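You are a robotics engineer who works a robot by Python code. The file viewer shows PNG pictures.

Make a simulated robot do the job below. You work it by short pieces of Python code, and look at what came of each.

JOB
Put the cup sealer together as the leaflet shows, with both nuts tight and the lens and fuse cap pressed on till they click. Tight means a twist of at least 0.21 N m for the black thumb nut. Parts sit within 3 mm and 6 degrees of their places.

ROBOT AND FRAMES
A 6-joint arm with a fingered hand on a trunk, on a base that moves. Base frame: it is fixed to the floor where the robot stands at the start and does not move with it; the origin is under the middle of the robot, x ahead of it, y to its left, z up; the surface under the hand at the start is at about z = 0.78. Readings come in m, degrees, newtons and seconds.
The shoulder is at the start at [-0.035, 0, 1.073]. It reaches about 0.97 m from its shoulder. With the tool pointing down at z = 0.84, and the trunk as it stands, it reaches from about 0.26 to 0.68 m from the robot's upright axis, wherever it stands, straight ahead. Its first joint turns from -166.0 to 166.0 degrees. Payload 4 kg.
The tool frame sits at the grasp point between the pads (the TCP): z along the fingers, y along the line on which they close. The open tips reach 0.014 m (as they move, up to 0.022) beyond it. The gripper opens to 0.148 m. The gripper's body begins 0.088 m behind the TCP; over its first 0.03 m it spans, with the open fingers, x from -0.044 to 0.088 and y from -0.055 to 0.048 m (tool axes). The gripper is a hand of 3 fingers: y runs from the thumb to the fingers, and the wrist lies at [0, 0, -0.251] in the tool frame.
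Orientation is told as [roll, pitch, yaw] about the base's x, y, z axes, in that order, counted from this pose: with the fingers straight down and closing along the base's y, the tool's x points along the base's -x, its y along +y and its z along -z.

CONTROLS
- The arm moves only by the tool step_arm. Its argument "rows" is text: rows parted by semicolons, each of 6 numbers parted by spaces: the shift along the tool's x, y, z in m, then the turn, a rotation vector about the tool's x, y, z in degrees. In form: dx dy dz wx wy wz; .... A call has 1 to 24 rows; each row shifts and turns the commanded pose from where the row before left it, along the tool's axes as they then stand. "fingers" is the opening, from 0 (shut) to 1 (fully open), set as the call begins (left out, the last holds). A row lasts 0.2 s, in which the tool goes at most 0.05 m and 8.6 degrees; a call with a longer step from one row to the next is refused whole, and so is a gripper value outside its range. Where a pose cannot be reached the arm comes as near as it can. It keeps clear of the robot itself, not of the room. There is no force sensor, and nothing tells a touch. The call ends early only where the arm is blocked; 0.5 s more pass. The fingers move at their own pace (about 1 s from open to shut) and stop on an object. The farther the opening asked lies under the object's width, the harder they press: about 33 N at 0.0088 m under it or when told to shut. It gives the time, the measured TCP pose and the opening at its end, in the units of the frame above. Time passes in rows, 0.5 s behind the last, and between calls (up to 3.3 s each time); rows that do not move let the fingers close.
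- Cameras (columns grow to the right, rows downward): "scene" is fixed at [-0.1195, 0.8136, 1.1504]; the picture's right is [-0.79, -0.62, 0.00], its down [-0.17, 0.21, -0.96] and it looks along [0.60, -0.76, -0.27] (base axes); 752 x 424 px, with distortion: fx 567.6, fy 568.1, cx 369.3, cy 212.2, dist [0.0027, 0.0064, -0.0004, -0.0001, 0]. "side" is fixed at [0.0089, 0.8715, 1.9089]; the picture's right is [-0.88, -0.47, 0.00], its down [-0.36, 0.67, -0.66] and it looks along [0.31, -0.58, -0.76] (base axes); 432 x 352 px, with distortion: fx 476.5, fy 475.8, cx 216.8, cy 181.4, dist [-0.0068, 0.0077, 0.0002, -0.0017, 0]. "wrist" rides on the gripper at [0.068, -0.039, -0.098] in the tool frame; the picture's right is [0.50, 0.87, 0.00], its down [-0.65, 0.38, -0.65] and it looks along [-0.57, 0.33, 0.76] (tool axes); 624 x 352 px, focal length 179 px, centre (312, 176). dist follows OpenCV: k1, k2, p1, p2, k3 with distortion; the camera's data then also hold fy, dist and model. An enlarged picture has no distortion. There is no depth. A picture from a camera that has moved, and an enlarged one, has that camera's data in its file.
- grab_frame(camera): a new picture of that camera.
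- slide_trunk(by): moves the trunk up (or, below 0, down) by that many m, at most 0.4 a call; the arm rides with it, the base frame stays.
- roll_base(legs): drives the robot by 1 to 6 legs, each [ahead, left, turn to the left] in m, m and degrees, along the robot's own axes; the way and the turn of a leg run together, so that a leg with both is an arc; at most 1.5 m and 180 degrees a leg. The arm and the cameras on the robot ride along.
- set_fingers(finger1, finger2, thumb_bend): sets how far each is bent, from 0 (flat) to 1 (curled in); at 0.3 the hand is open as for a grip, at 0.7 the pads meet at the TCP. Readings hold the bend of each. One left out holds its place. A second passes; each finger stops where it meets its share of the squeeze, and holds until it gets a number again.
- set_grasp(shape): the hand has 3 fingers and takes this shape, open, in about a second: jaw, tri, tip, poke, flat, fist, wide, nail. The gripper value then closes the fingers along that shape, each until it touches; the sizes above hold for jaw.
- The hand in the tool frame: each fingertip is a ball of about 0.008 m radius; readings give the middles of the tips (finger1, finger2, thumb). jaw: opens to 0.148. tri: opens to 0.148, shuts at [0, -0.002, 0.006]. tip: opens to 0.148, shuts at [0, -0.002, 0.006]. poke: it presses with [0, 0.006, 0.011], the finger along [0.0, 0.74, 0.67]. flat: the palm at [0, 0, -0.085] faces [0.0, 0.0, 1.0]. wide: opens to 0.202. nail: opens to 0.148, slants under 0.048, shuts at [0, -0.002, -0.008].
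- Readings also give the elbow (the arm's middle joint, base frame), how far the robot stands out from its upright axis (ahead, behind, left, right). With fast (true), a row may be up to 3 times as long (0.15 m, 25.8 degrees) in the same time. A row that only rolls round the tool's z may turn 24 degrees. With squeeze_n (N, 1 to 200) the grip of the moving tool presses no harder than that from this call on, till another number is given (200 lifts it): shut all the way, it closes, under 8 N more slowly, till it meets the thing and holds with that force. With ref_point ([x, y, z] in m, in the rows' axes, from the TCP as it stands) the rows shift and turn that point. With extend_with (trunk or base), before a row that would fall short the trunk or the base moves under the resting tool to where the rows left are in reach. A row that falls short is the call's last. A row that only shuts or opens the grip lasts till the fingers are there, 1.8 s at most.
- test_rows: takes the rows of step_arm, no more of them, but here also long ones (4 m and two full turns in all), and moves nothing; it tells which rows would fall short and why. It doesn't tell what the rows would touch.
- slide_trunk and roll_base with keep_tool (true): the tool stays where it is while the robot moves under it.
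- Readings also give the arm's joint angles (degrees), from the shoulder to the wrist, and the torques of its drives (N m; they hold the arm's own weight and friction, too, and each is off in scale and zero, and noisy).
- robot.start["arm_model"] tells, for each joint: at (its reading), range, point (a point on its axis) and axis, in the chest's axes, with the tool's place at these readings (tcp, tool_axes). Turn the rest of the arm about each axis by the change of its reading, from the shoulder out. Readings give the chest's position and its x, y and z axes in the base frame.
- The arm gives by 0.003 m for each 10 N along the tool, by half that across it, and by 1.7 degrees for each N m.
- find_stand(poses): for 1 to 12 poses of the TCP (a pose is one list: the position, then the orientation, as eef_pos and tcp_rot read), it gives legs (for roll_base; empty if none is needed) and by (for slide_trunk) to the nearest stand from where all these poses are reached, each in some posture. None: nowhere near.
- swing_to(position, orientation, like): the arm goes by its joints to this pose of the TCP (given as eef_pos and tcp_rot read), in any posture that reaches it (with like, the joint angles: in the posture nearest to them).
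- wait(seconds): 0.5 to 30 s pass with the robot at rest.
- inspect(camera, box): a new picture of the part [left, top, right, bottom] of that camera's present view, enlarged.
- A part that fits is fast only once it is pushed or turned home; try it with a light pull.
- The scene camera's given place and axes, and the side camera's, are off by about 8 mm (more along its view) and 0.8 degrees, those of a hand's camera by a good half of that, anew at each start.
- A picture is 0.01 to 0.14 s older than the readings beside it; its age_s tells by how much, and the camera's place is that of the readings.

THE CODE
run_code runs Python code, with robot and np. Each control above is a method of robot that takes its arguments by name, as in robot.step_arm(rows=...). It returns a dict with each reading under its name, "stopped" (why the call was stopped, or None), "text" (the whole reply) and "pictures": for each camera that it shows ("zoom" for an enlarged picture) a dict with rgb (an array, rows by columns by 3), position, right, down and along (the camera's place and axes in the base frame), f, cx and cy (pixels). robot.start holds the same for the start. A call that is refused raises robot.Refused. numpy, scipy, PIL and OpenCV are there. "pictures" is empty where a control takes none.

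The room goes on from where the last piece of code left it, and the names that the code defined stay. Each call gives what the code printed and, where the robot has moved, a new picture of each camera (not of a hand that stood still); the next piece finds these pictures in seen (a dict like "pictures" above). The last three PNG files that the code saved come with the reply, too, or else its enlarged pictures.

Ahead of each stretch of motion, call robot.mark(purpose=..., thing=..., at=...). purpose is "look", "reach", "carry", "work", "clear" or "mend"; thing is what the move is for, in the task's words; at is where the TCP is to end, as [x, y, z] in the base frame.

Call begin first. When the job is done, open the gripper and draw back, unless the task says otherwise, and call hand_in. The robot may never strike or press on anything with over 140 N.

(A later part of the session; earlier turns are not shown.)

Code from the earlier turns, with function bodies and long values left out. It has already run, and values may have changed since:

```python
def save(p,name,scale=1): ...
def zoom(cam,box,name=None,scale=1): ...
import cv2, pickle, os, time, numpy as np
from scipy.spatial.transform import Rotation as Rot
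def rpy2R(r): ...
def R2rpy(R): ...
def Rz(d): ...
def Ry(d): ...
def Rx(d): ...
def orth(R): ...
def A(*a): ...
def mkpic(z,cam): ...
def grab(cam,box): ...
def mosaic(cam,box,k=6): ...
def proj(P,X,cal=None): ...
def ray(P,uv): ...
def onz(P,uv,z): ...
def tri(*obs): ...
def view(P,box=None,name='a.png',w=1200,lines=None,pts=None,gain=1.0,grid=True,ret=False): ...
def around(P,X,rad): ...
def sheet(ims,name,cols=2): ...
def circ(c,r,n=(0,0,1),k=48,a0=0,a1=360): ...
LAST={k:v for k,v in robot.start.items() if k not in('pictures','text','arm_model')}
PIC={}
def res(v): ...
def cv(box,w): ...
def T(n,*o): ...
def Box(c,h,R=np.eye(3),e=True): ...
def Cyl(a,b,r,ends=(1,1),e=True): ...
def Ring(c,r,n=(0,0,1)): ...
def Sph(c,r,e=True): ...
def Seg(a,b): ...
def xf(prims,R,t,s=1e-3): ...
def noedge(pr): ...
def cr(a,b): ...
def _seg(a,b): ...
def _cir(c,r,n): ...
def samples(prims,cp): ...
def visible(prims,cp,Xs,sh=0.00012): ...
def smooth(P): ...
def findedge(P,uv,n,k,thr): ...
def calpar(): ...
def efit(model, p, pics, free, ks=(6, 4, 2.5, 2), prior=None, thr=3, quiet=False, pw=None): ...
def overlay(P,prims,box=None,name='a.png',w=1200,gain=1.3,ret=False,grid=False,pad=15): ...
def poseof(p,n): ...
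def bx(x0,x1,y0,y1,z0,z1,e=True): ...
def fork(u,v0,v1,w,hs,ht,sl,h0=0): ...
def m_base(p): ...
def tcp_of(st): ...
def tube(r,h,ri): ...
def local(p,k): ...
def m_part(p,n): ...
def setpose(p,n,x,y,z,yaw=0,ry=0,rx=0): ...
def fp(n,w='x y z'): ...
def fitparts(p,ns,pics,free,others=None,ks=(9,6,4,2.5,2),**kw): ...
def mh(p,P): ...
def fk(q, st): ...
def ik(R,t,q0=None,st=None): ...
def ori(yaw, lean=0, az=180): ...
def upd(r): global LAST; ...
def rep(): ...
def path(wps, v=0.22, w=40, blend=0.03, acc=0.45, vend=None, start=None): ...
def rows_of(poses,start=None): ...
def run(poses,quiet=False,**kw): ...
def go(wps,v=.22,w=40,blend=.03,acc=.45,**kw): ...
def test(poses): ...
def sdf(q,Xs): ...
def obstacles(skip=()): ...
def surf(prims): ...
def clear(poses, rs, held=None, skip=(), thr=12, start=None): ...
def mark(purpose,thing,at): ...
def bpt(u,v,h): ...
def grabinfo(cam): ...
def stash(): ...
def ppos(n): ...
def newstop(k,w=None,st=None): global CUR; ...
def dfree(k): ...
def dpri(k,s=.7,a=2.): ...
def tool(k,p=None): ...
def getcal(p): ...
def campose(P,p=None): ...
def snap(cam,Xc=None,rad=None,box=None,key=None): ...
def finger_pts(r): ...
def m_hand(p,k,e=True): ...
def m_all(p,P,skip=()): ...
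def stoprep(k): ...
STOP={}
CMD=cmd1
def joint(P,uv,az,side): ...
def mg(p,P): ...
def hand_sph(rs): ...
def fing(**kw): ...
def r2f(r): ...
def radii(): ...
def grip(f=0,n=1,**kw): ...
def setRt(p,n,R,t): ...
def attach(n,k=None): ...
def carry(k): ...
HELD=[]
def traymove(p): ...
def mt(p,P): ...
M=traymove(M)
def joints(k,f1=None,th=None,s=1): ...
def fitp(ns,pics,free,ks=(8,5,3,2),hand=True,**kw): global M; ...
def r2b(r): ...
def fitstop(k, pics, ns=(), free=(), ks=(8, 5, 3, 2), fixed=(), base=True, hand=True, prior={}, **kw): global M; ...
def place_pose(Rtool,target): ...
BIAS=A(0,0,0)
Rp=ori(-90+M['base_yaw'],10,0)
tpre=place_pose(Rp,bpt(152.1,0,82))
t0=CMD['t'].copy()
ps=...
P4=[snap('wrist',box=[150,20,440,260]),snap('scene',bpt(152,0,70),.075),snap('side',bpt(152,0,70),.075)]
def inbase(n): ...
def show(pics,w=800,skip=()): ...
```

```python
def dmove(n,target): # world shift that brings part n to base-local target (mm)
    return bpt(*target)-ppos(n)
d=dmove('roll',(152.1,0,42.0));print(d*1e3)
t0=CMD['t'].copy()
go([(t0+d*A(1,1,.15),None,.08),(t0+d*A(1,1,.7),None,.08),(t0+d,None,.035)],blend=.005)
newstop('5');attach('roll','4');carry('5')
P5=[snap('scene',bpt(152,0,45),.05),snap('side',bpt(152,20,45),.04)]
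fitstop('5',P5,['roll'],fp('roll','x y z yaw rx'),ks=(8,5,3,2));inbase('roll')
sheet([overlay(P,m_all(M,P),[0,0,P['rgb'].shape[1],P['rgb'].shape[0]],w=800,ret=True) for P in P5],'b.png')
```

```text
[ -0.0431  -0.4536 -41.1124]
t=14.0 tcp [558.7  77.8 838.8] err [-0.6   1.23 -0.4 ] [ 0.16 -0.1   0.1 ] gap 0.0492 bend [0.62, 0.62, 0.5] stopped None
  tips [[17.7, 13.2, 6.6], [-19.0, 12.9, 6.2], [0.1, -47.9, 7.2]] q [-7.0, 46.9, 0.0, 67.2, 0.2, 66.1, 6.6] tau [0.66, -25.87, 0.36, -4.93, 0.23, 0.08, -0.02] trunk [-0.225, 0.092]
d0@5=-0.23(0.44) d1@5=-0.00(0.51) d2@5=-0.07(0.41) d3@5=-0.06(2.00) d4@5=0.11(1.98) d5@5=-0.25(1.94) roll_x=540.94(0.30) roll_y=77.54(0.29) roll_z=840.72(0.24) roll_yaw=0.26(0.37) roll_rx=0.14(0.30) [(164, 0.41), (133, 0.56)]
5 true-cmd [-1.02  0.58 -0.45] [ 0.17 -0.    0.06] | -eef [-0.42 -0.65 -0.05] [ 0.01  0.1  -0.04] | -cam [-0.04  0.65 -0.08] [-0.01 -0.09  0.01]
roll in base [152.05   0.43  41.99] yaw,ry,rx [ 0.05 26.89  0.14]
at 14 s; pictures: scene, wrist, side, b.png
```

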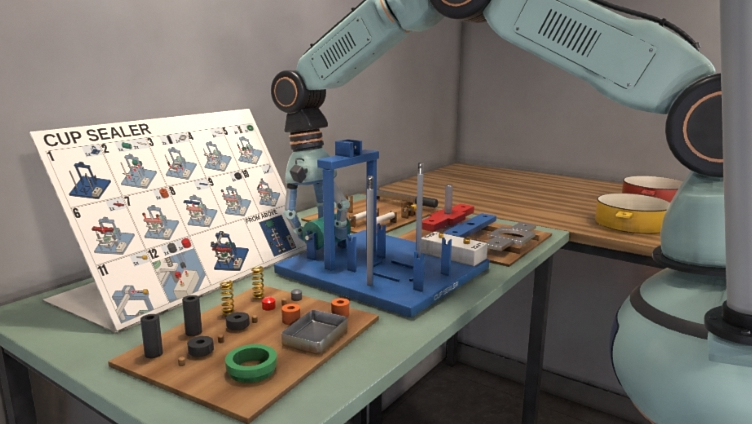

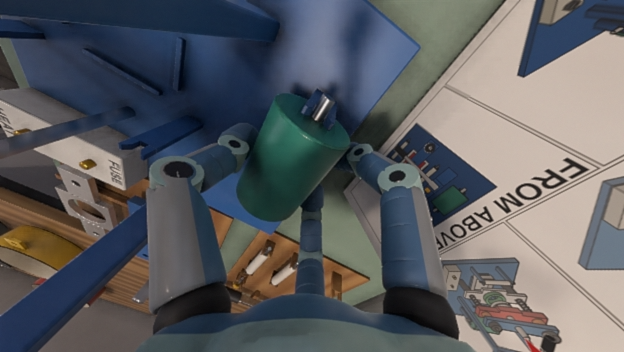

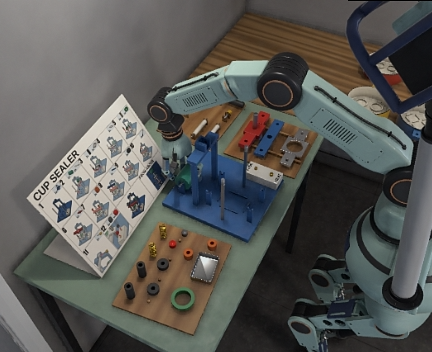

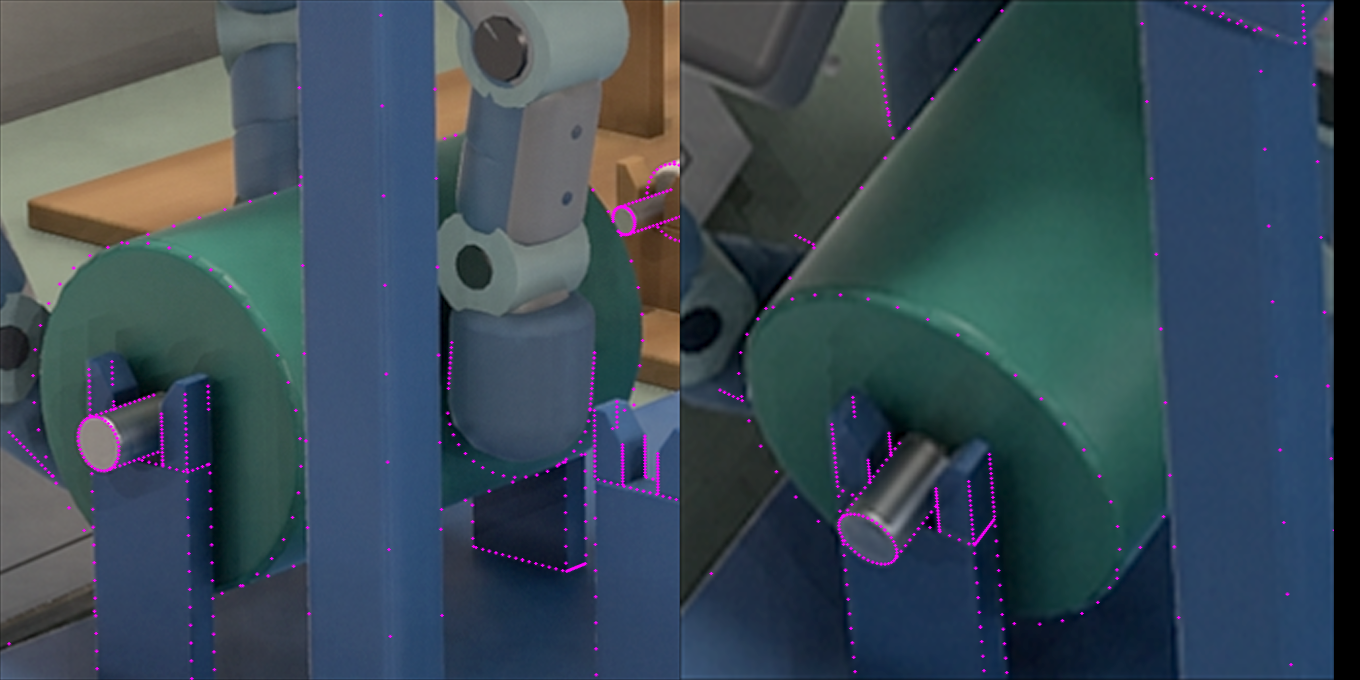

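```python
def still(n): return [(CMD['t'].copy(),CMD['R'].copy())]*n
t0=CMD['t'].copy();R=CMD['R']
yw=M['r2_yaw'];Rg=ori(-90+yw,10,180+yw);tg=ppos('r2')-Rg@A(0,-.005,.0058)
w1=t0-R@A(0,0,.05);w2=w1+A(.022,-.04,.012);w3=w1+A(.03,-.14,.012)
ps=still(2)+path([(w1,None,.12),(w2,None),(w3,None),(tg-Rg@A(0,0,.07),Rg),(tg-Rg@A(0,0,.035),Rg,.12)],blend=.025)
clear(ps,58,thr=14)
k=[i for i,p in enumerate(ps) if p[0][1]<-.04][0];print(k,len(ps))
mark('clear','film roll',w3);run(ps[:k],fingers=r2f(58),quiet=True)
mark('reach','roller',tg);run(ps[k:],fingers=r2f(30))
newstop('6')
P6=[snap('wrist',box=[170,0,450,235]),snap('scene',ppos('r2')+A(0,0,.025),.06),snap('side',ppos('r2')+A(0,0,.025),.07)]
fitstop('6',P6,['r1','r2'],fp('r1','x y yaw')+fp('r2','x y yaw'),ks=(12,8,5,3,2));show(P6)
```

```text
rows 13 near: ['roll/pad270 5.8 @2.5']
7 13
t=17.5 tcp [ 583.9 -155.2  843.1] err [-0.31 -1.19 -0.31] [-0.   -0.1   0.08] gap 0.0436 bend [0.6, 0.6, 0.58] stopped None
  tips [[24.3, 13.7, 4.8], [-23.7, 13.0, 4.9], [0.1, -29.2, 5.0]] q [15.3, 40.0, 0.0, 81.5, 8.0, 39.6, -20.0] tau [2.32, -23.93, 0.4, -4.74, 0.1, -0.17, 0.0] trunk [-0.225, 0.092]
d0@6=0.87(0.14) d1@6=0.80(0.14) d2@6=-0.02(0.17) d3@6=0.38(1.66) d4@6=1.71(1.69) d5@6=-0.29(1.65) r1_x=636.25(0.14) r1_y=-154.43(0.16) r1_yaw=-0.77(0.15) r2_x=586.37(0.13) r2_y=-153.94(0.15) r2_yaw=-0.70(0.14) [(367, 0.57), (222, 0.55), (305, 0.46)]
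6 true-cmd [ 0.02 -0.35 -0.65] [0.08 0.01 0.15] | -eef [ 0.33  0.84 -0.33] [0.09 0.11 0.07] | -cam [1.41 0.76 0.3 ] [-0.04  0.09 -0.1 ]
at 17 s; pictures: scene, wrist, side, a.png, b.png
```

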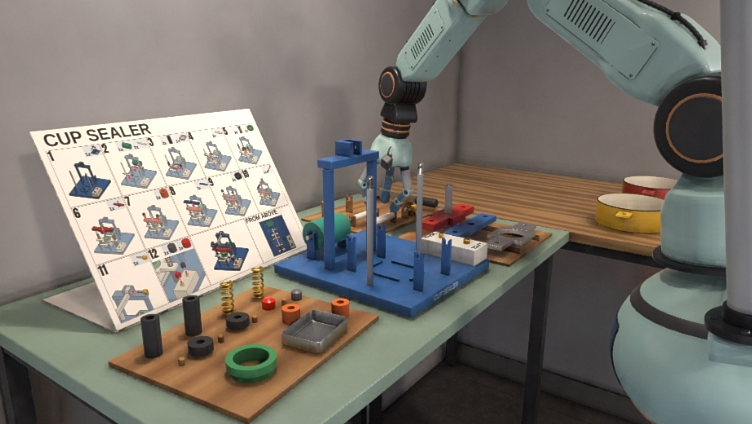

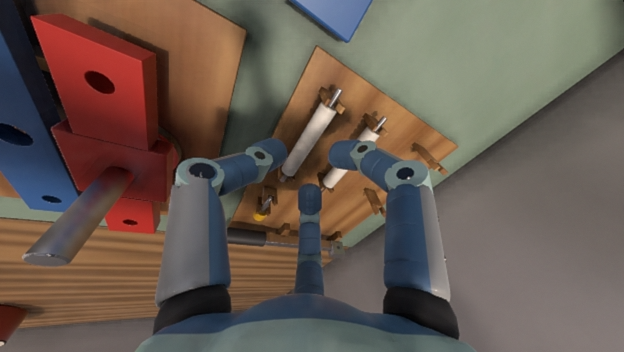

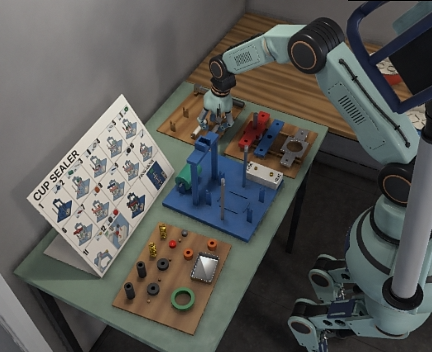

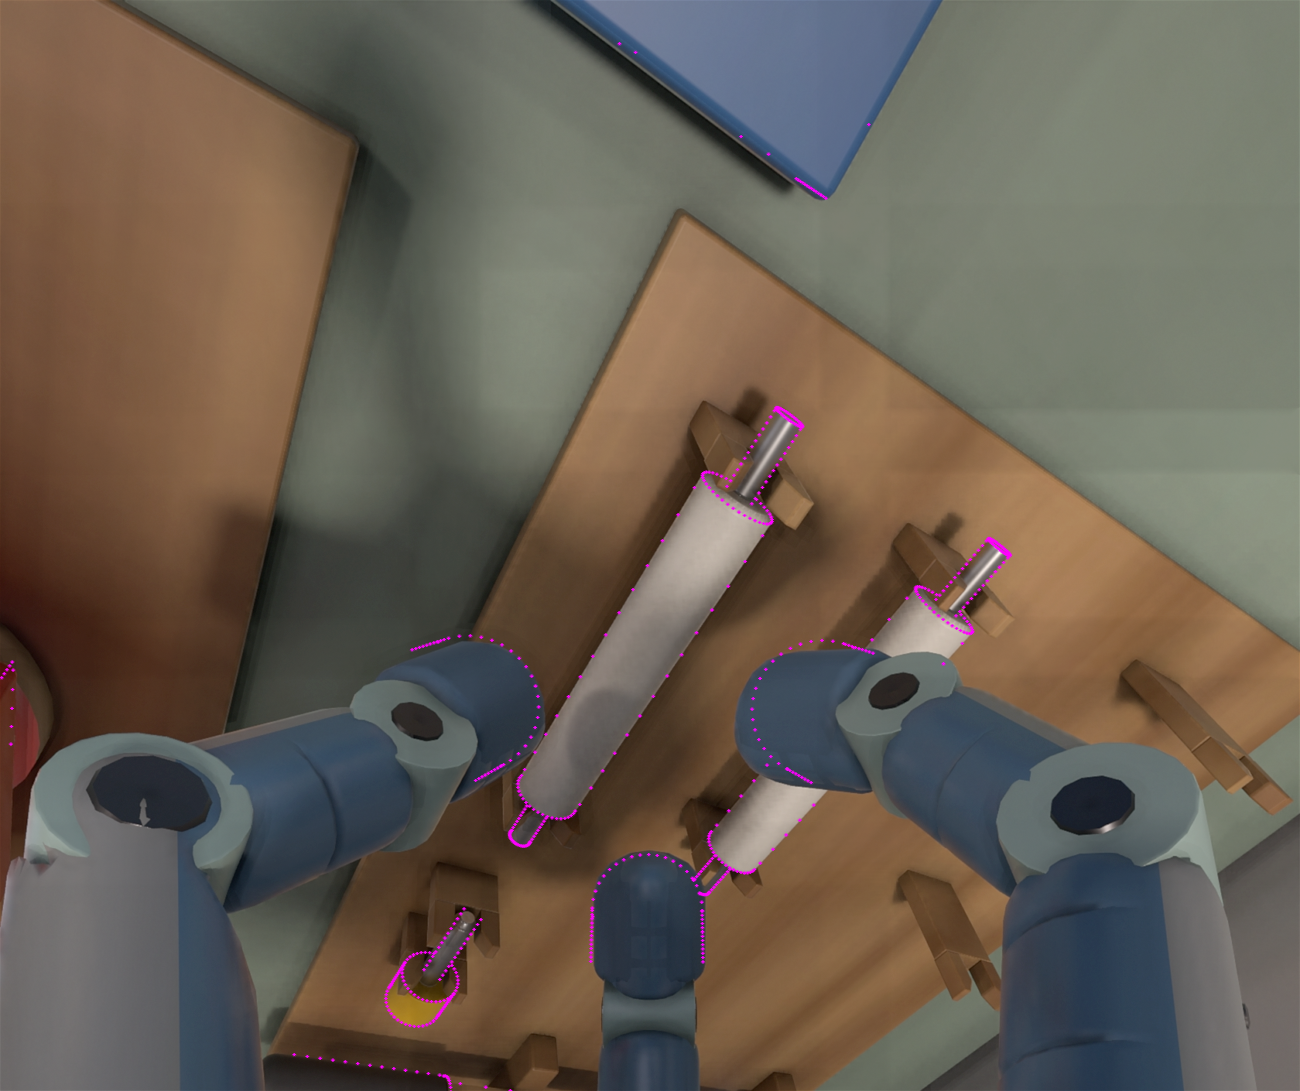

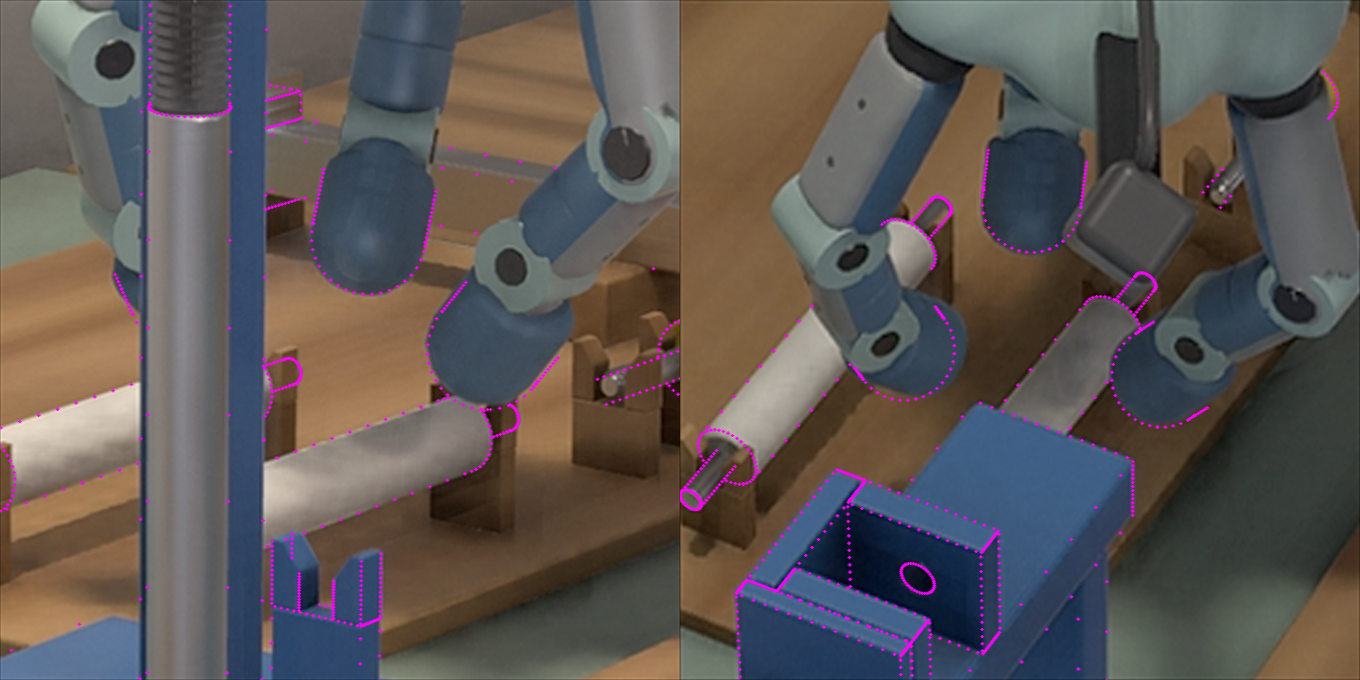

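```python
def bias(k): return tool(k)[1]-STOP[k]['tcmd']
yw=M['r2_yaw'];tg=ppos('r2')-Rg@A(0,-.0058,.0056)-bias('6')*.7
ps=path([(tg,Rg,.08)]);clear(ps,(28,28,29),thr=10)
run(ps,quiet=True)
grip(0,squeeze_n=12)
newstop('7')
P7=[snap('wrist',box=[230,75,400,225]),snap('scene',ppos('r2')+A(0,0,.008),.045)]
fitstop('7',P7,['r2'],fp('r2','x y z yaw rx'),ks=(12,8,5,3,2));show(P7);attach('r2','7');print(HELD)
```

```text
rows 3 near: ['table/pad270 0.7 @3.0', 'r2/pad30 3.7 @3.0']
t=20.0 tcp [ 591.2 -151.8  809.3] err [ 0.11  1.95 -0.04] [-0.   -0.1   0.08] gap 0.0159 bend [0.66, 0.66, 0.64] stopped None
  tips [[11.5, 7.7, 7.2], [-12.3, 7.2, 7.3], [0.2, -20.5, 5.9]] q [14.8, 44.1, 0.0, 79.6, 8.1, 37.3, -19.9] tau [2.7, -23.52, 0.44, -4.52, 0.13, -0.04, -0.05] trunk [-0.225, 0.092]
d0@7=-0.51(0.42) d1@7=-0.53(0.56) d2@7=0.40(0.32) d3@7=-0.01(1.99) d4@7=0.11(1.99) d5@7=-0.06(1.98) r2_x=585.85(0.48) r2_y=-154.02(0.61) r2_z=802.59(0.39) r2_yaw=-0.66(0.26) r2_rx=0.13(0.40) [(234, 0.6), (74, 0.61)]
7 true-cmd [-0.14  1.1   0.09] [ 0.04 -0.1   0.14] | -eef [-0.25 -0.85  0.13] [ 0.04 -0.    0.06] | -cam [-0.77 -0.21  0.66] [-0.04  0.01 -0.06]
['r2', array([[-0.002 ,  1.    , -0.0017],
       [ 0.9845,  0.0023,  0.1754],
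       [ 0.1754, -0.0013, -0.9845]]), array([-0.0014, -0.0062,  0.0058])]
at 20 s; pictures: scene, wrist, side, a.png, b.png
```

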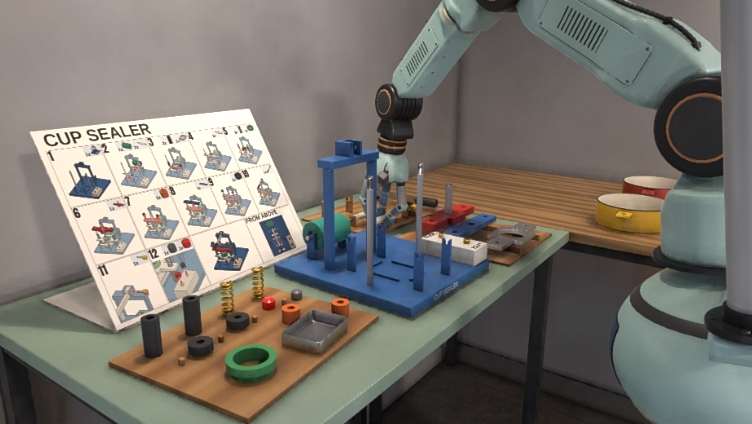

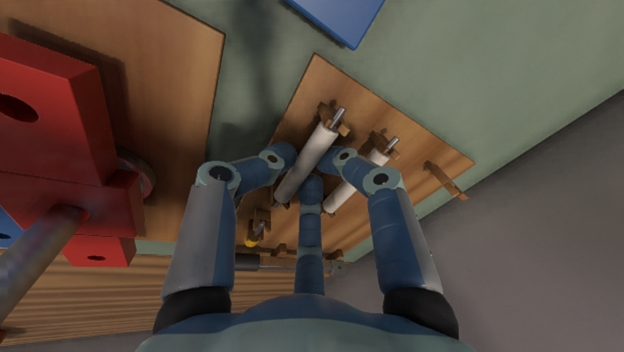

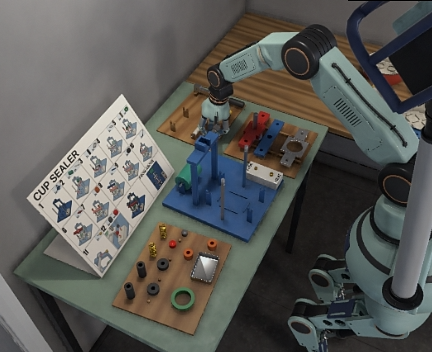

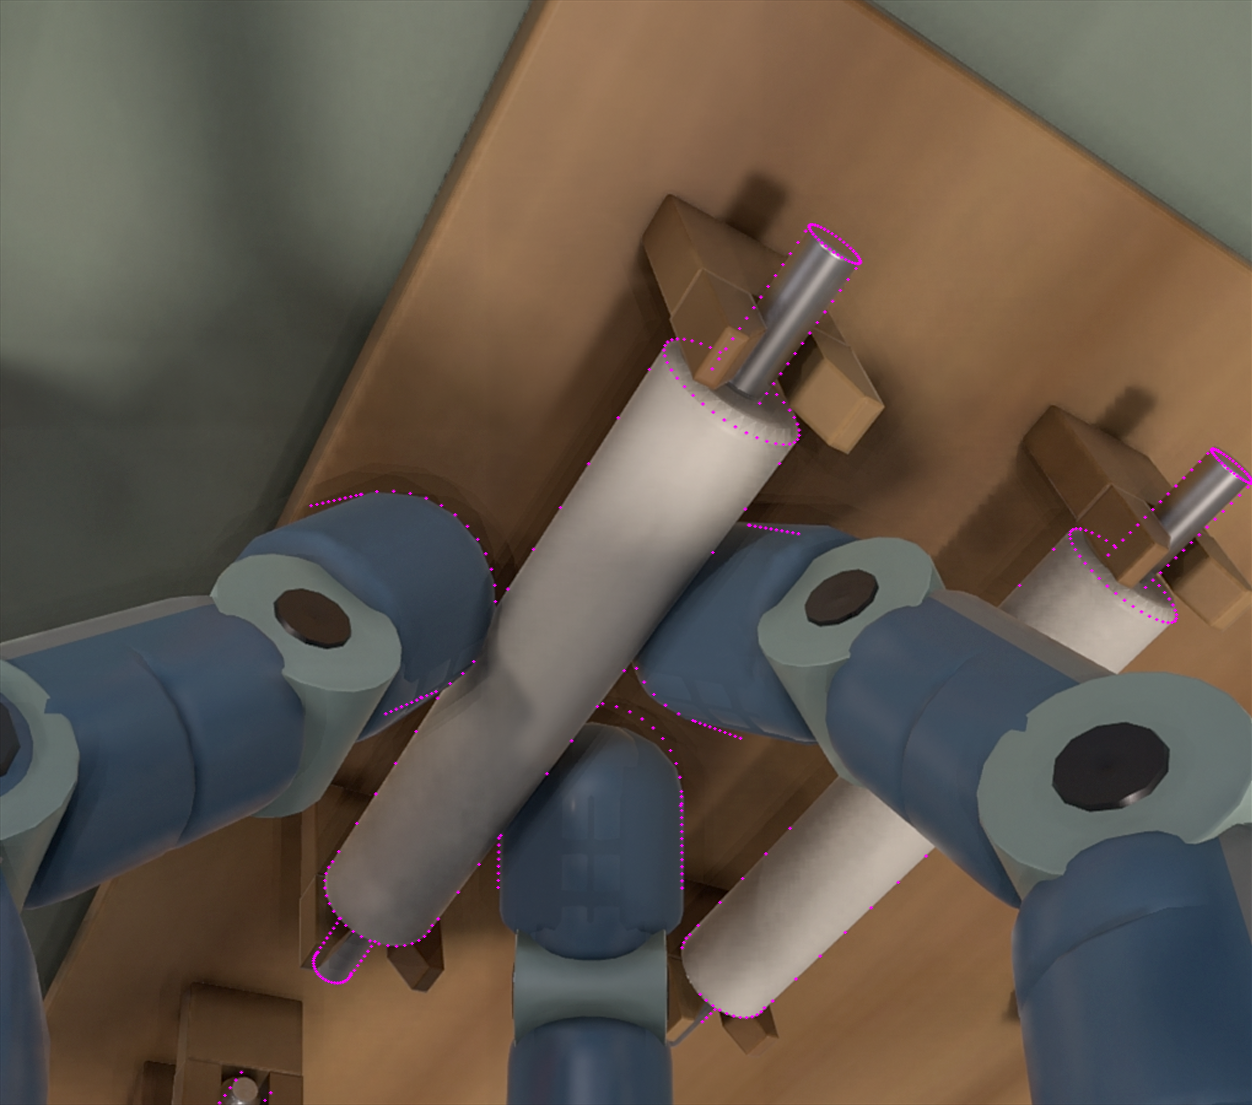

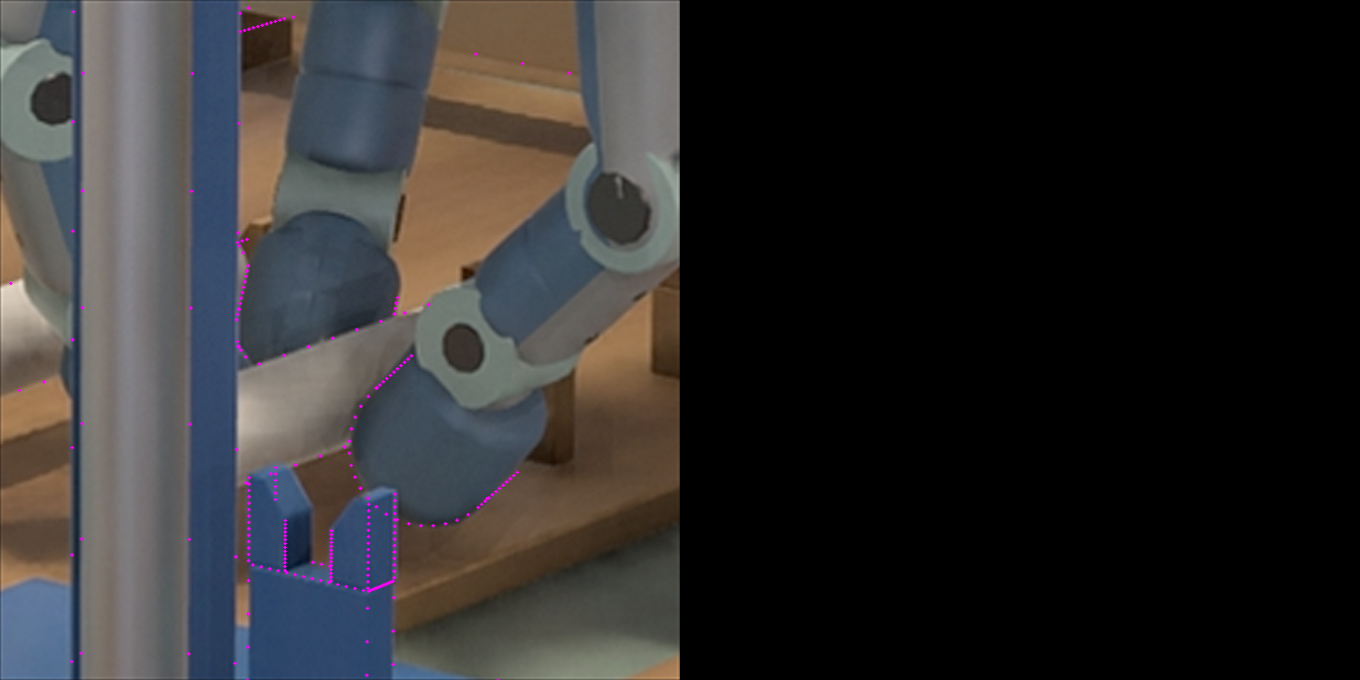

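```python
def qchk(ps):
    q=np.array(LAST['joint angles'],float);Q=[]
    for t,R in ps: q,e=ik(R,t,q);Q.append(np.r_[q,e])
    Q=np.array(Q);print('q min',Q.min(0).round(0),'max',Q.max(0).round(0),'max step',np.abs(np.diff(Q,axis=0)).max(0).round(0) if len(Q)>1 else '')
Rp=ori(-90+M['base_yaw'],28,180);t0=CMD['t'].copy()
W=lambda u,v,h,R=None:place_pose(Rp if R is None else R,bpt(u,v,h))
Rm=ori(-90,20,180)
ps=path([(t0+A(0,0,.04),None,.1),(W(110,-205,150,Rm),Rm),(W(25,-130,212),Rp),(W(20,0,208),Rp),(W(30,0,120),Rp),(W(60.1,0,82),Rp,.12),(W(60.1,0,72),Rp,.08)],blend=.04)
clear(ps+path([(W(60.1,0,54.7),Rp)],start=ps[-1]),(14,14,20),HELD,thr=20);qchk(ps);test(ps)
```

```text
rows 20 near: ['base14/HELD -0.0 @20.0', 'base54/HELD -0.0 @20.0', 'base16/HELD 0.4 @20.0', 'base55/HELD 0.5 @20.0', 'base15/HELD 0.6 @20.0', 'base56/HELD 0.6 @20.0', 'base0/cam 4.0 @20.0', 'base1/cam 4.1 @18.0', 'table/pad270 8.0 @0.5', 'base36/knuckle30 8.0 @20.0', 'base76/knuckle150 9.1 @20.0', 'base16/pad30 11.7 @20.0']
q min [ -14.   -7.   -0.   80. -105.    8.  -29.    0.] max [ 16.  43.   0. 133.  19.  40. 115.   0.] max step [ 8.  7.  0.  8. 19.  6. 20.  0.]
every row is in reach
fingertips at the last pose, as now bent (base frame): [[0.462, 0.091, 0.876], [0.462, 0.067, 0.876], [0.437, 0.079, 0.864]]
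at 20 s; pictures: scene, wrist, side
```

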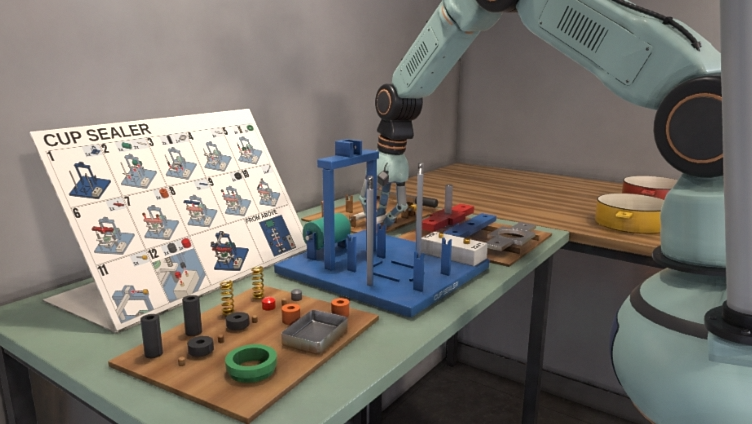

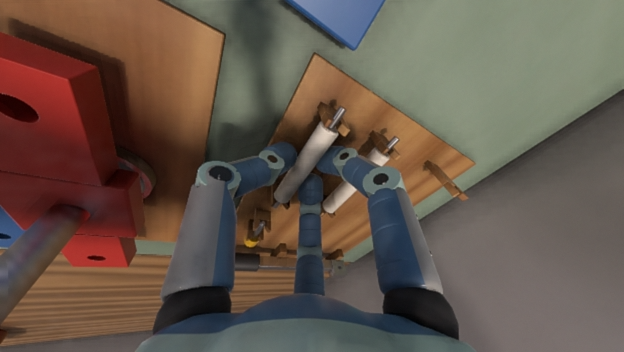

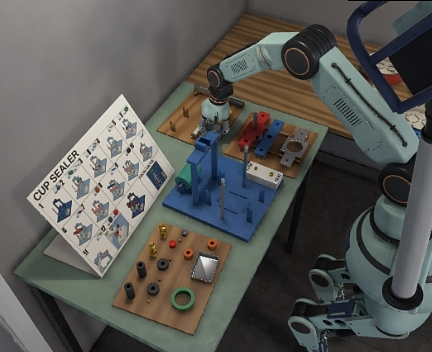

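```python
L=lambda a:ori(-90+M['base_yaw'],a,180)
Rp=L(32)
ps=path([(t0+A(0,0,.04),None,.1),(W(110,-205,150,L(10)),L(10)),(W(25,-130,208,L(10)),L(10)),(W(18,0,204,L(10)),L(10)),(W(26,0,125,L(18)),L(18),.15),(W(54,0,84,L(31)),L(31),.12),(W(60.1,0,72),Rp,.08)],blend=.035)
clear(ps+path([(W(60.1,0,54.7),Rp)],start=ps[-1]),(14,14,20),HELD,thr=20);qchk(ps)
C,rad,nm=hand_sph([20]*3)
ims=[]
for k,key in(('4','si4'),('4','sc4'),('6','si6')):
    R,t=tool(k);ims.append(overlay(PIC[key],[Sph(t+R@c,r) for c,r,n in zip(C,rad,nm) if n in('cam','rod','cable')],None,w=500,ret=True,pad=40))
sheet(ims,'a.png',3)
```

```text
rows 21 near: ['base14/HELD -0.0 @21.0', 'base54/HELD -0.0 @21.0', 'base16/HELD 0.5 @21.0', 'base55/HELD 0.5 @21.0', 'base56/HELD 0.6 @21.0', 'base15/HELD 0.7 @21.0', 'table/pad270 8.4 @0.5', 'base0/cam 9.4 @19.0', 'base1/cam 10.4 @19.0', 'base36/knuckle30 11.7 @19.0', 'base16/pad30 12.0 @21.0', 'base76/knuckle150 12.7 @21.0']
q min [ -13.    1.   -0.   80. -136.    8.  -20.    0.] max [ 15.  43.   0. 132.   8.  44. 146.   0.] max step [ 7.  6.  0.  6. 45.  9. 45.  0.]
Traceback (most recent call last):
  File "code39", line 9, in <module>
    R,t=tool(k);ims.append(overlay(PIC[key],[Sph(t+R@c,r) for c,r,n in zip(C,rad,nm) if n in('cam','rod','cable')],None,w=500,ret=True,pad=40))
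                           ~~~~~~~^^^^^^^^^^^^^^^^^^^^^^^^^^^^^^^^^^^^^^^^^^^^^^^^^^^^^^^^^^^^^^^^^^^^^^^^^^^^^^^^^^^^^^^^^^^^^^^^^^^^^^^^^^^^
cv2.error: OpenCV(4.12.0) /io/opencv/modules/imgproc/src/smooth.dispatch.cpp:293: error: (-215:Assertion failed) ksize.width > 0 && ksize.width % 2 == 1 && ksize.height > 0 && ksize.height % 2 == 1 in function 'createGaussianKernels'
at 20 s; pictures: none, as the robot has not moved
```

```python
ps=path([(t0+A(0,0,.04),None,.1),(W(110,-205,155,L(10)),L(10)),(W(25,-130,212,L(10)),L(10)),(W(18,0,212,L(10)),L(10))],blend=.04)
clear(ps+path([(W(18,0,112,L(10)),L(10))],start=ps[-1]),(14,14,20),HELD,thr=25);qchk(ps)
mark('carry','roller',W(60.1,0,54.7))
run(ps)
```

```text
rows 18 near: ['table/pad270 8.4 @0.5', 'table/HELD 15.8 @0.5', 'base40/HELD 18.9 @18.0', 'base41/HELD 19.0 @15.5', 'base0/HELD 19.0 @16.0', 'base1/HELD 19.1 @15.5', 'r1/pad150 19.6 @0.5']
q min [-12.   1.  -0.  80.  -6.  39. -20.   0.] max [ 15.  43.   0. 115.   8.  45.  15.   0.] max step [7. 6. 0. 6. 3. 2. 9. 0.]
t=23.0 tcp [ 411.3   77.6 1019.2] err [-0.68 -0.48  1.63] [-0.16 -0.2   0.1 ] gap 0.013 bend [0.71, 0.71, 0.64] stopped None
  tips [[5.6, 5.2, 4.0], [-5.7, 4.9, 5.1], [-0.1, -18.2, 5.9]] q [-12.2, 1.1, 0.0, 114.7, -6.0, 44.9, 15.4] tau [1.61, -13.37, 0.19, -5.41, 0.15, -0.22, -0.03] trunk [-0.225, 0.092]
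at 23 s; pictures: scene, wrist, side
```

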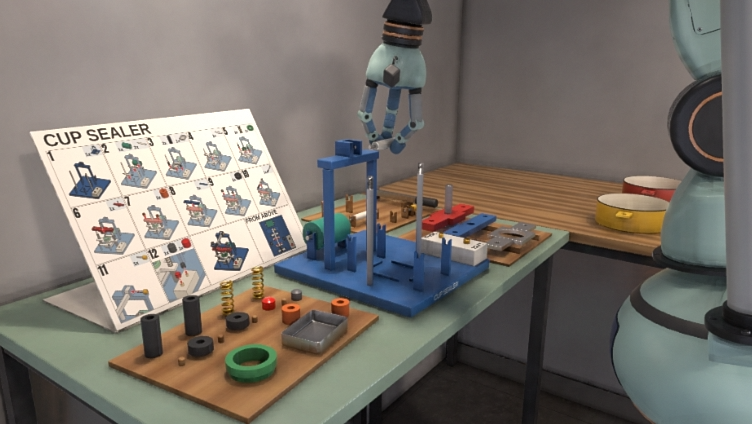

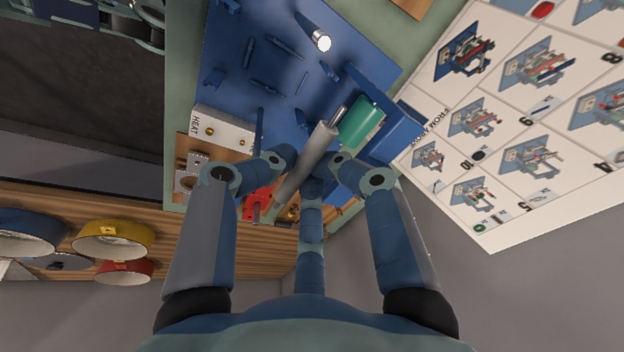

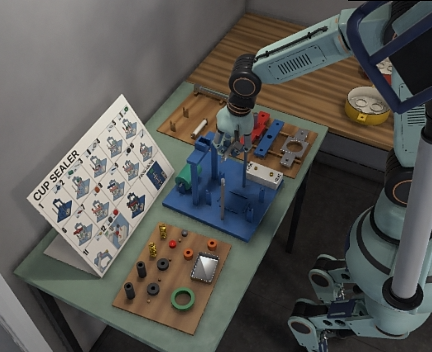

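```python
newstop('8');carry('8')
P8=[snap('wrist',box=[185,0,440,235]),snap('scene',LAST['eef_pos']+A(0,0,.05),.095),snap('side',LAST['eef_pos']+A(0,0,.04),.09)]
fitstop('8',P8,['r2'],fp('r2','x y z yaw rx'),ks=(12,8,5,3,2));show(P8);attach('r2','8');print(HELD);inbase('r2')
R,t=tool('8');ims=[]
for P in P8[1:]: ims.append(overlay(P,[Sph(t+R@c,r) for c,r,n in zip(*hand_sph([8,8,18])) if n in('cam','rod','cable') or n[:3] in('knu','pad')],[0,0,P['rgb'].shape[1],P['rgb'].shape[0]],w=900,ret=True))
sheet(ims,'c.png')
```

```text
d0@8=-0.73(0.09) d1@8=0.08(0.07) d2@8=-0.43(0.11) d3@8=0.21(0.42) d4@8=1.38(0.51) d5@8=-0.15(0.47) r2_x=405.29(0.11) r2_y=76.90(0.12) r2_z=1013.23(0.11) r2_yaw=1.06(0.10) r2_rx=0.11(0.13) [(2039, 0.66), (147, 0.37), (181, 0.41)]
8 true-cmd [-0.79 -0.77  0.56] [-0.13 -0.11  0.09] | -eef [-0.11 -0.29 -1.07] [ 0.03  0.09 -0.01] | -cam [-1.36  0.46  0.21] [-0.    0.06 -0.01]
['r2', array([[ 0.0134,  0.9999, -0.0049],
       [ 0.9847, -0.0123,  0.174 ],
       [ 0.174 , -0.0072, -0.9847]]), array([-0.0004, -0.0067,  0.0038])]
r2 in base [ 16.4    0.27 214.49] yaw,ry,rx [ 0.86 -0.09  0.11]
at 23 s; pictures: a.png, b.png, c.png
```

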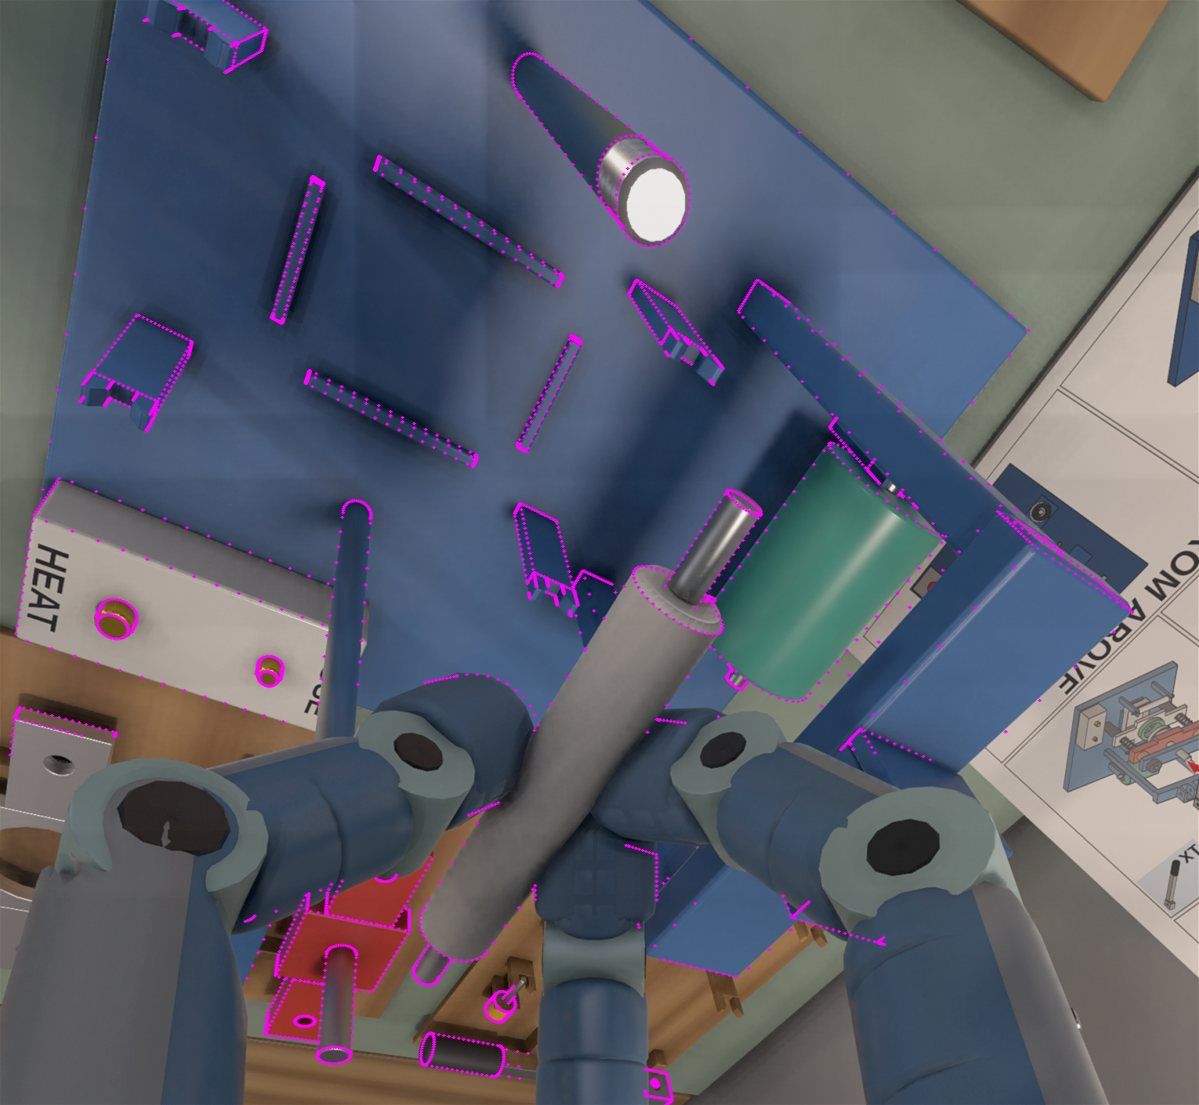

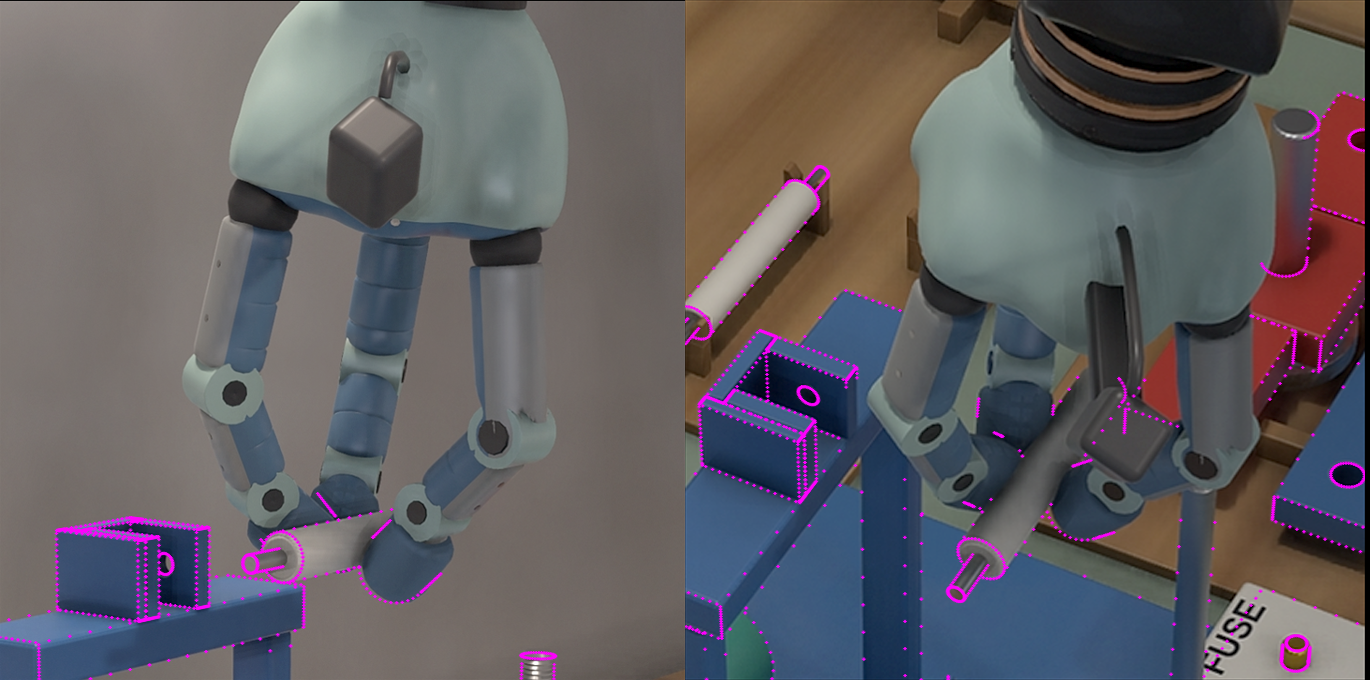

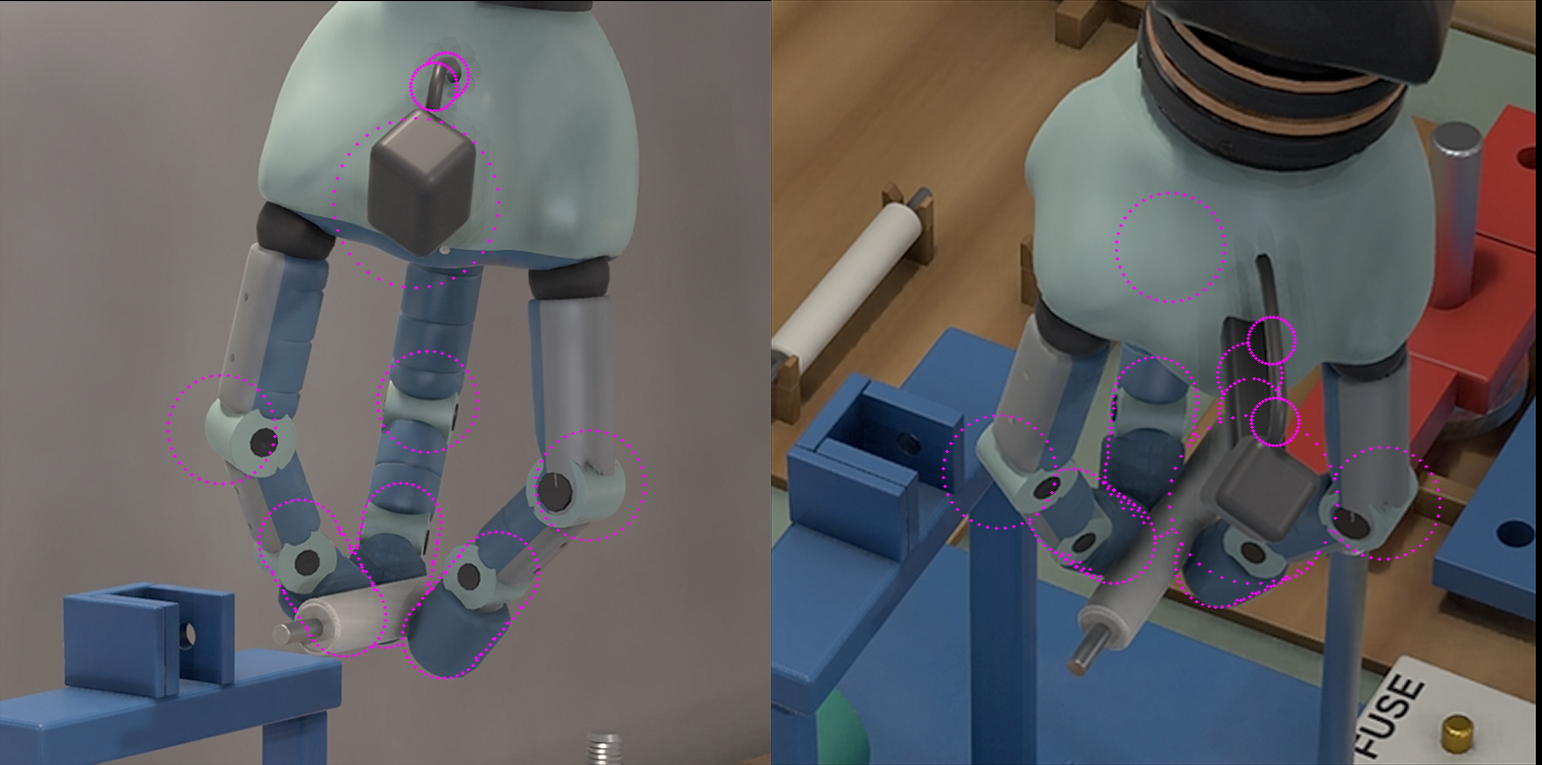

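```python
FG=np.array([[8,45,-38,24,-11],[18,51,-40,31,-12.5],[30,57,-43,41,-14],[40,62,-44.4,48,-15],[61,66,-47,64,-17],[82,66,-47,77,-17.3],[110,72,-54,95,-28]],float)
r=robot.slide_trunk(by=-0.10);CMD['t']=CMD['t']+A(0,0,-.1);upd(r);rep();print(r['text'])
```

```text
t=24.8 tcp [412.1  78.6 918.9] err [0.12 0.52 1.33] [-0.06 -0.1   0.1 ] gap 0.0131 bend [0.71, 0.71, 0.64] stopped None
  tips [[6.2, 5.3, 3.3], [-5.7, 4.9, 5.1], [-0.1, -18.2, 5.9]] q [-12.5, -0.6, 0.0, 114.5, -6.6, 44.8, 15.9] tau [1.6, -13.23, 0.31, -4.99, 0.14, -0.21, -0.02] trunk [-0.125, 0.192]
time_s: 24.8
eef_pos: [0.4121, 0.0786, 0.9189]
tcp_rot: [10.1, -0.1, -89.7]
finger_gap: 0.0131
shape: jaw
bend: [0.71, 0.71, 0.64]
fingertips: [[0.0062, 0.0053, 0.0033], [-0.0057, 0.0049, 0.0051], [-0.0001, -0.0182, 0.0059]]
joint angles: [-12.5, -0.6, 0.0, 114.5, -6.6, 44.8, 15.9]
joint torques: [1.6, -13.23, 0.31, -4.99, 0.14, -0.21, -0.02]
elbow: [0.0731, 0.007, 1.3357]
trunk travel left (down, up): [-0.125, 0.192]
robot x, y, heading: [0.0013, -0.0032, 0.1]
stands out: [0.445, 0.317, 0.352, 0.26]
chest position: [-0.0649, 0.0007, 0.9815]
chest axes: [[0.9786, 0.0, -0.2057], [0.0, 1.0, 0.0], [0.2057, 0.0, 0.9786]]
at 25 s; pictures: scene, wrist, side
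```

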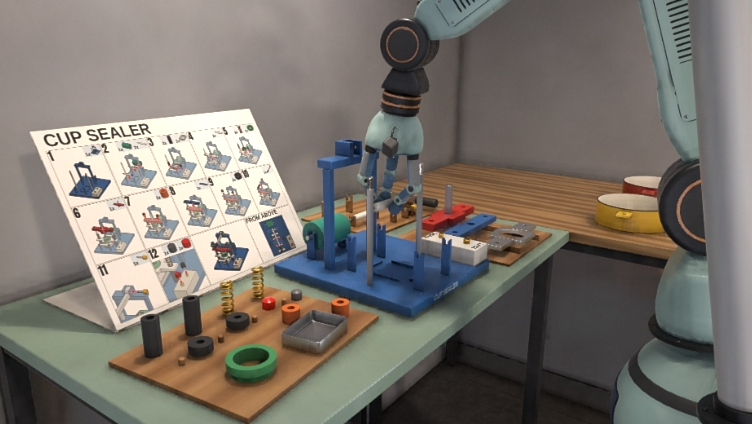

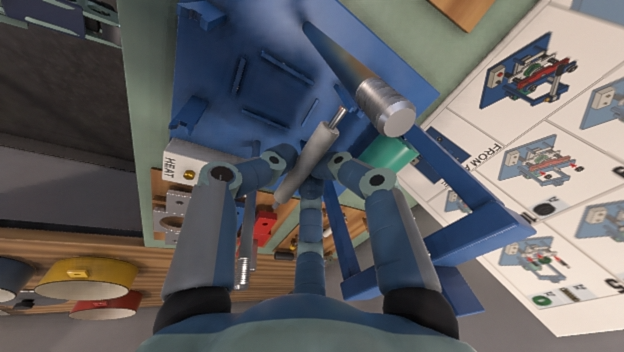

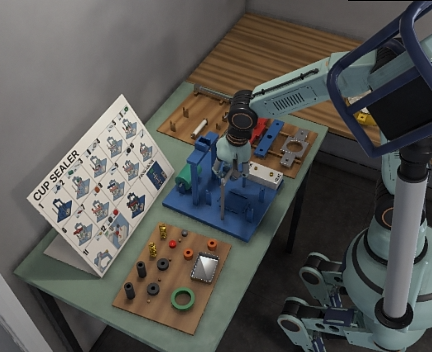

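```python
def axis_fix(R):
    # turn the tool so that the held part's y axis lies along the base's v axis
    a=R@HELD[1][:,1];b=poseof(M,'base')[0][:,1];b=b*np.sign(a@b);c=np.cross(a,b);return Rot.from_rotvec(c).as_matrix()@R
BIAS=A(-.0006,-.0003,.0004)
Rp=axis_fix(L(31));Rm=axis_fix(L(22))
ps=path([(W(35,0,95,Rm),Rm,.15),(W(60.1,0,73),Rp,.1)],blend=.03)
clear(ps+path([(W(60.1,0,54.7),Rp)],start=ps[-1]),(8,8,18),HELD,thr=20);qchk(ps)
run(ps)
newstop('9');carry('9')
P9=[snap('wrist',box=[215,60,420,235]),snap('scene',bpt(60,0,65),.055),snap('side',bpt(60,0,65),.06)]
fitstop('9',P9,['r2'],fp('r2','x y z yaw rx'),ks=(12,8,5,3,2));show(P9);attach('r2','9');print(HELD);inbase('r2')
```

```text
rows 8 near: ['base14/HELD -0.4 @8.0', 'base54/HELD -0.4 @8.0', 'base16/HELD -0.1 @8.0', 'base56/HELD -0.1 @8.0', 'base15/HELD 1.2 @8.0', 'base55/HELD 1.2 @8.0', 'base0/cam 5.2 @8.0', 'base1/cam 6.1 @6.0', 'base36/knuckle30 13.5 @8.0', 'base16/pad30 14.8 @8.0', 'base76/knuckle150 15.0 @6.0', 'base56/pad150 15.6 @8.0']
q min [-13.  -2.  -0. 116. -45.  13.  17.   0.] max [-12.   1.  -0. 128.  -8.  41.  54.   0.] max step [ 0.  1.  0.  3. 11.  7. 11.  0.]
t=26.5 tcp [453.5  79.4 879.4] err [0.14 2.   1.38] [-0.11  0.1   0.01] gap 0.012 bend [0.71, 0.71, 0.64] stopped None
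  tips [[5.3, 4.8, 3.4], [-5.2, 4.6, 4.5], [-0.1, -18.2, 5.9]] q [-13.7, 0.6, 0.0, 127.4, -43.8, 13.9, 53.6] tau [0.98, -13.03, 0.33, -4.63, 0.04, -0.39, -0.08] trunk [-0.125, 0.192]
d0@9=-1.15(0.11) d1@9=-0.47(0.10) d2@9=-0.56(0.17) d3@9=0.93(1.05) d4@9=0.50(1.31) d5@9=0.73(1.10) r2_x=448.06(0.18) r2_y=77.35(0.24) r2_z=872.24(0.13) r2_yaw=0.59(0.11) r2_rx=-0.79(0.12) [(384, 1.0), (191, 0.38), (146, 0.34)]
9 true-cmd [-1.73  0.18  0.73] [-0.02  0.19  0.06] | -eef [-1.87 -1.81 -0.65] [0.09 0.09 0.05] | -cam [-0.44  0.87 -0.48] [ 0.01 -0.04  0.04]
['r2', array([[ 0.0187,  0.9998,  0.0066],
       [ 0.9847, -0.0195,  0.1733],
       [ 0.1734,  0.0032, -0.9848]]), array([-0.0003, -0.0064,  0.0038])]
r2 in base [59.17  0.57 73.51] yaw,ry,rx [  0.39 -20.81  -0.79]
at 26 s; pictures: scene, wrist, side, a.png, b.png
```

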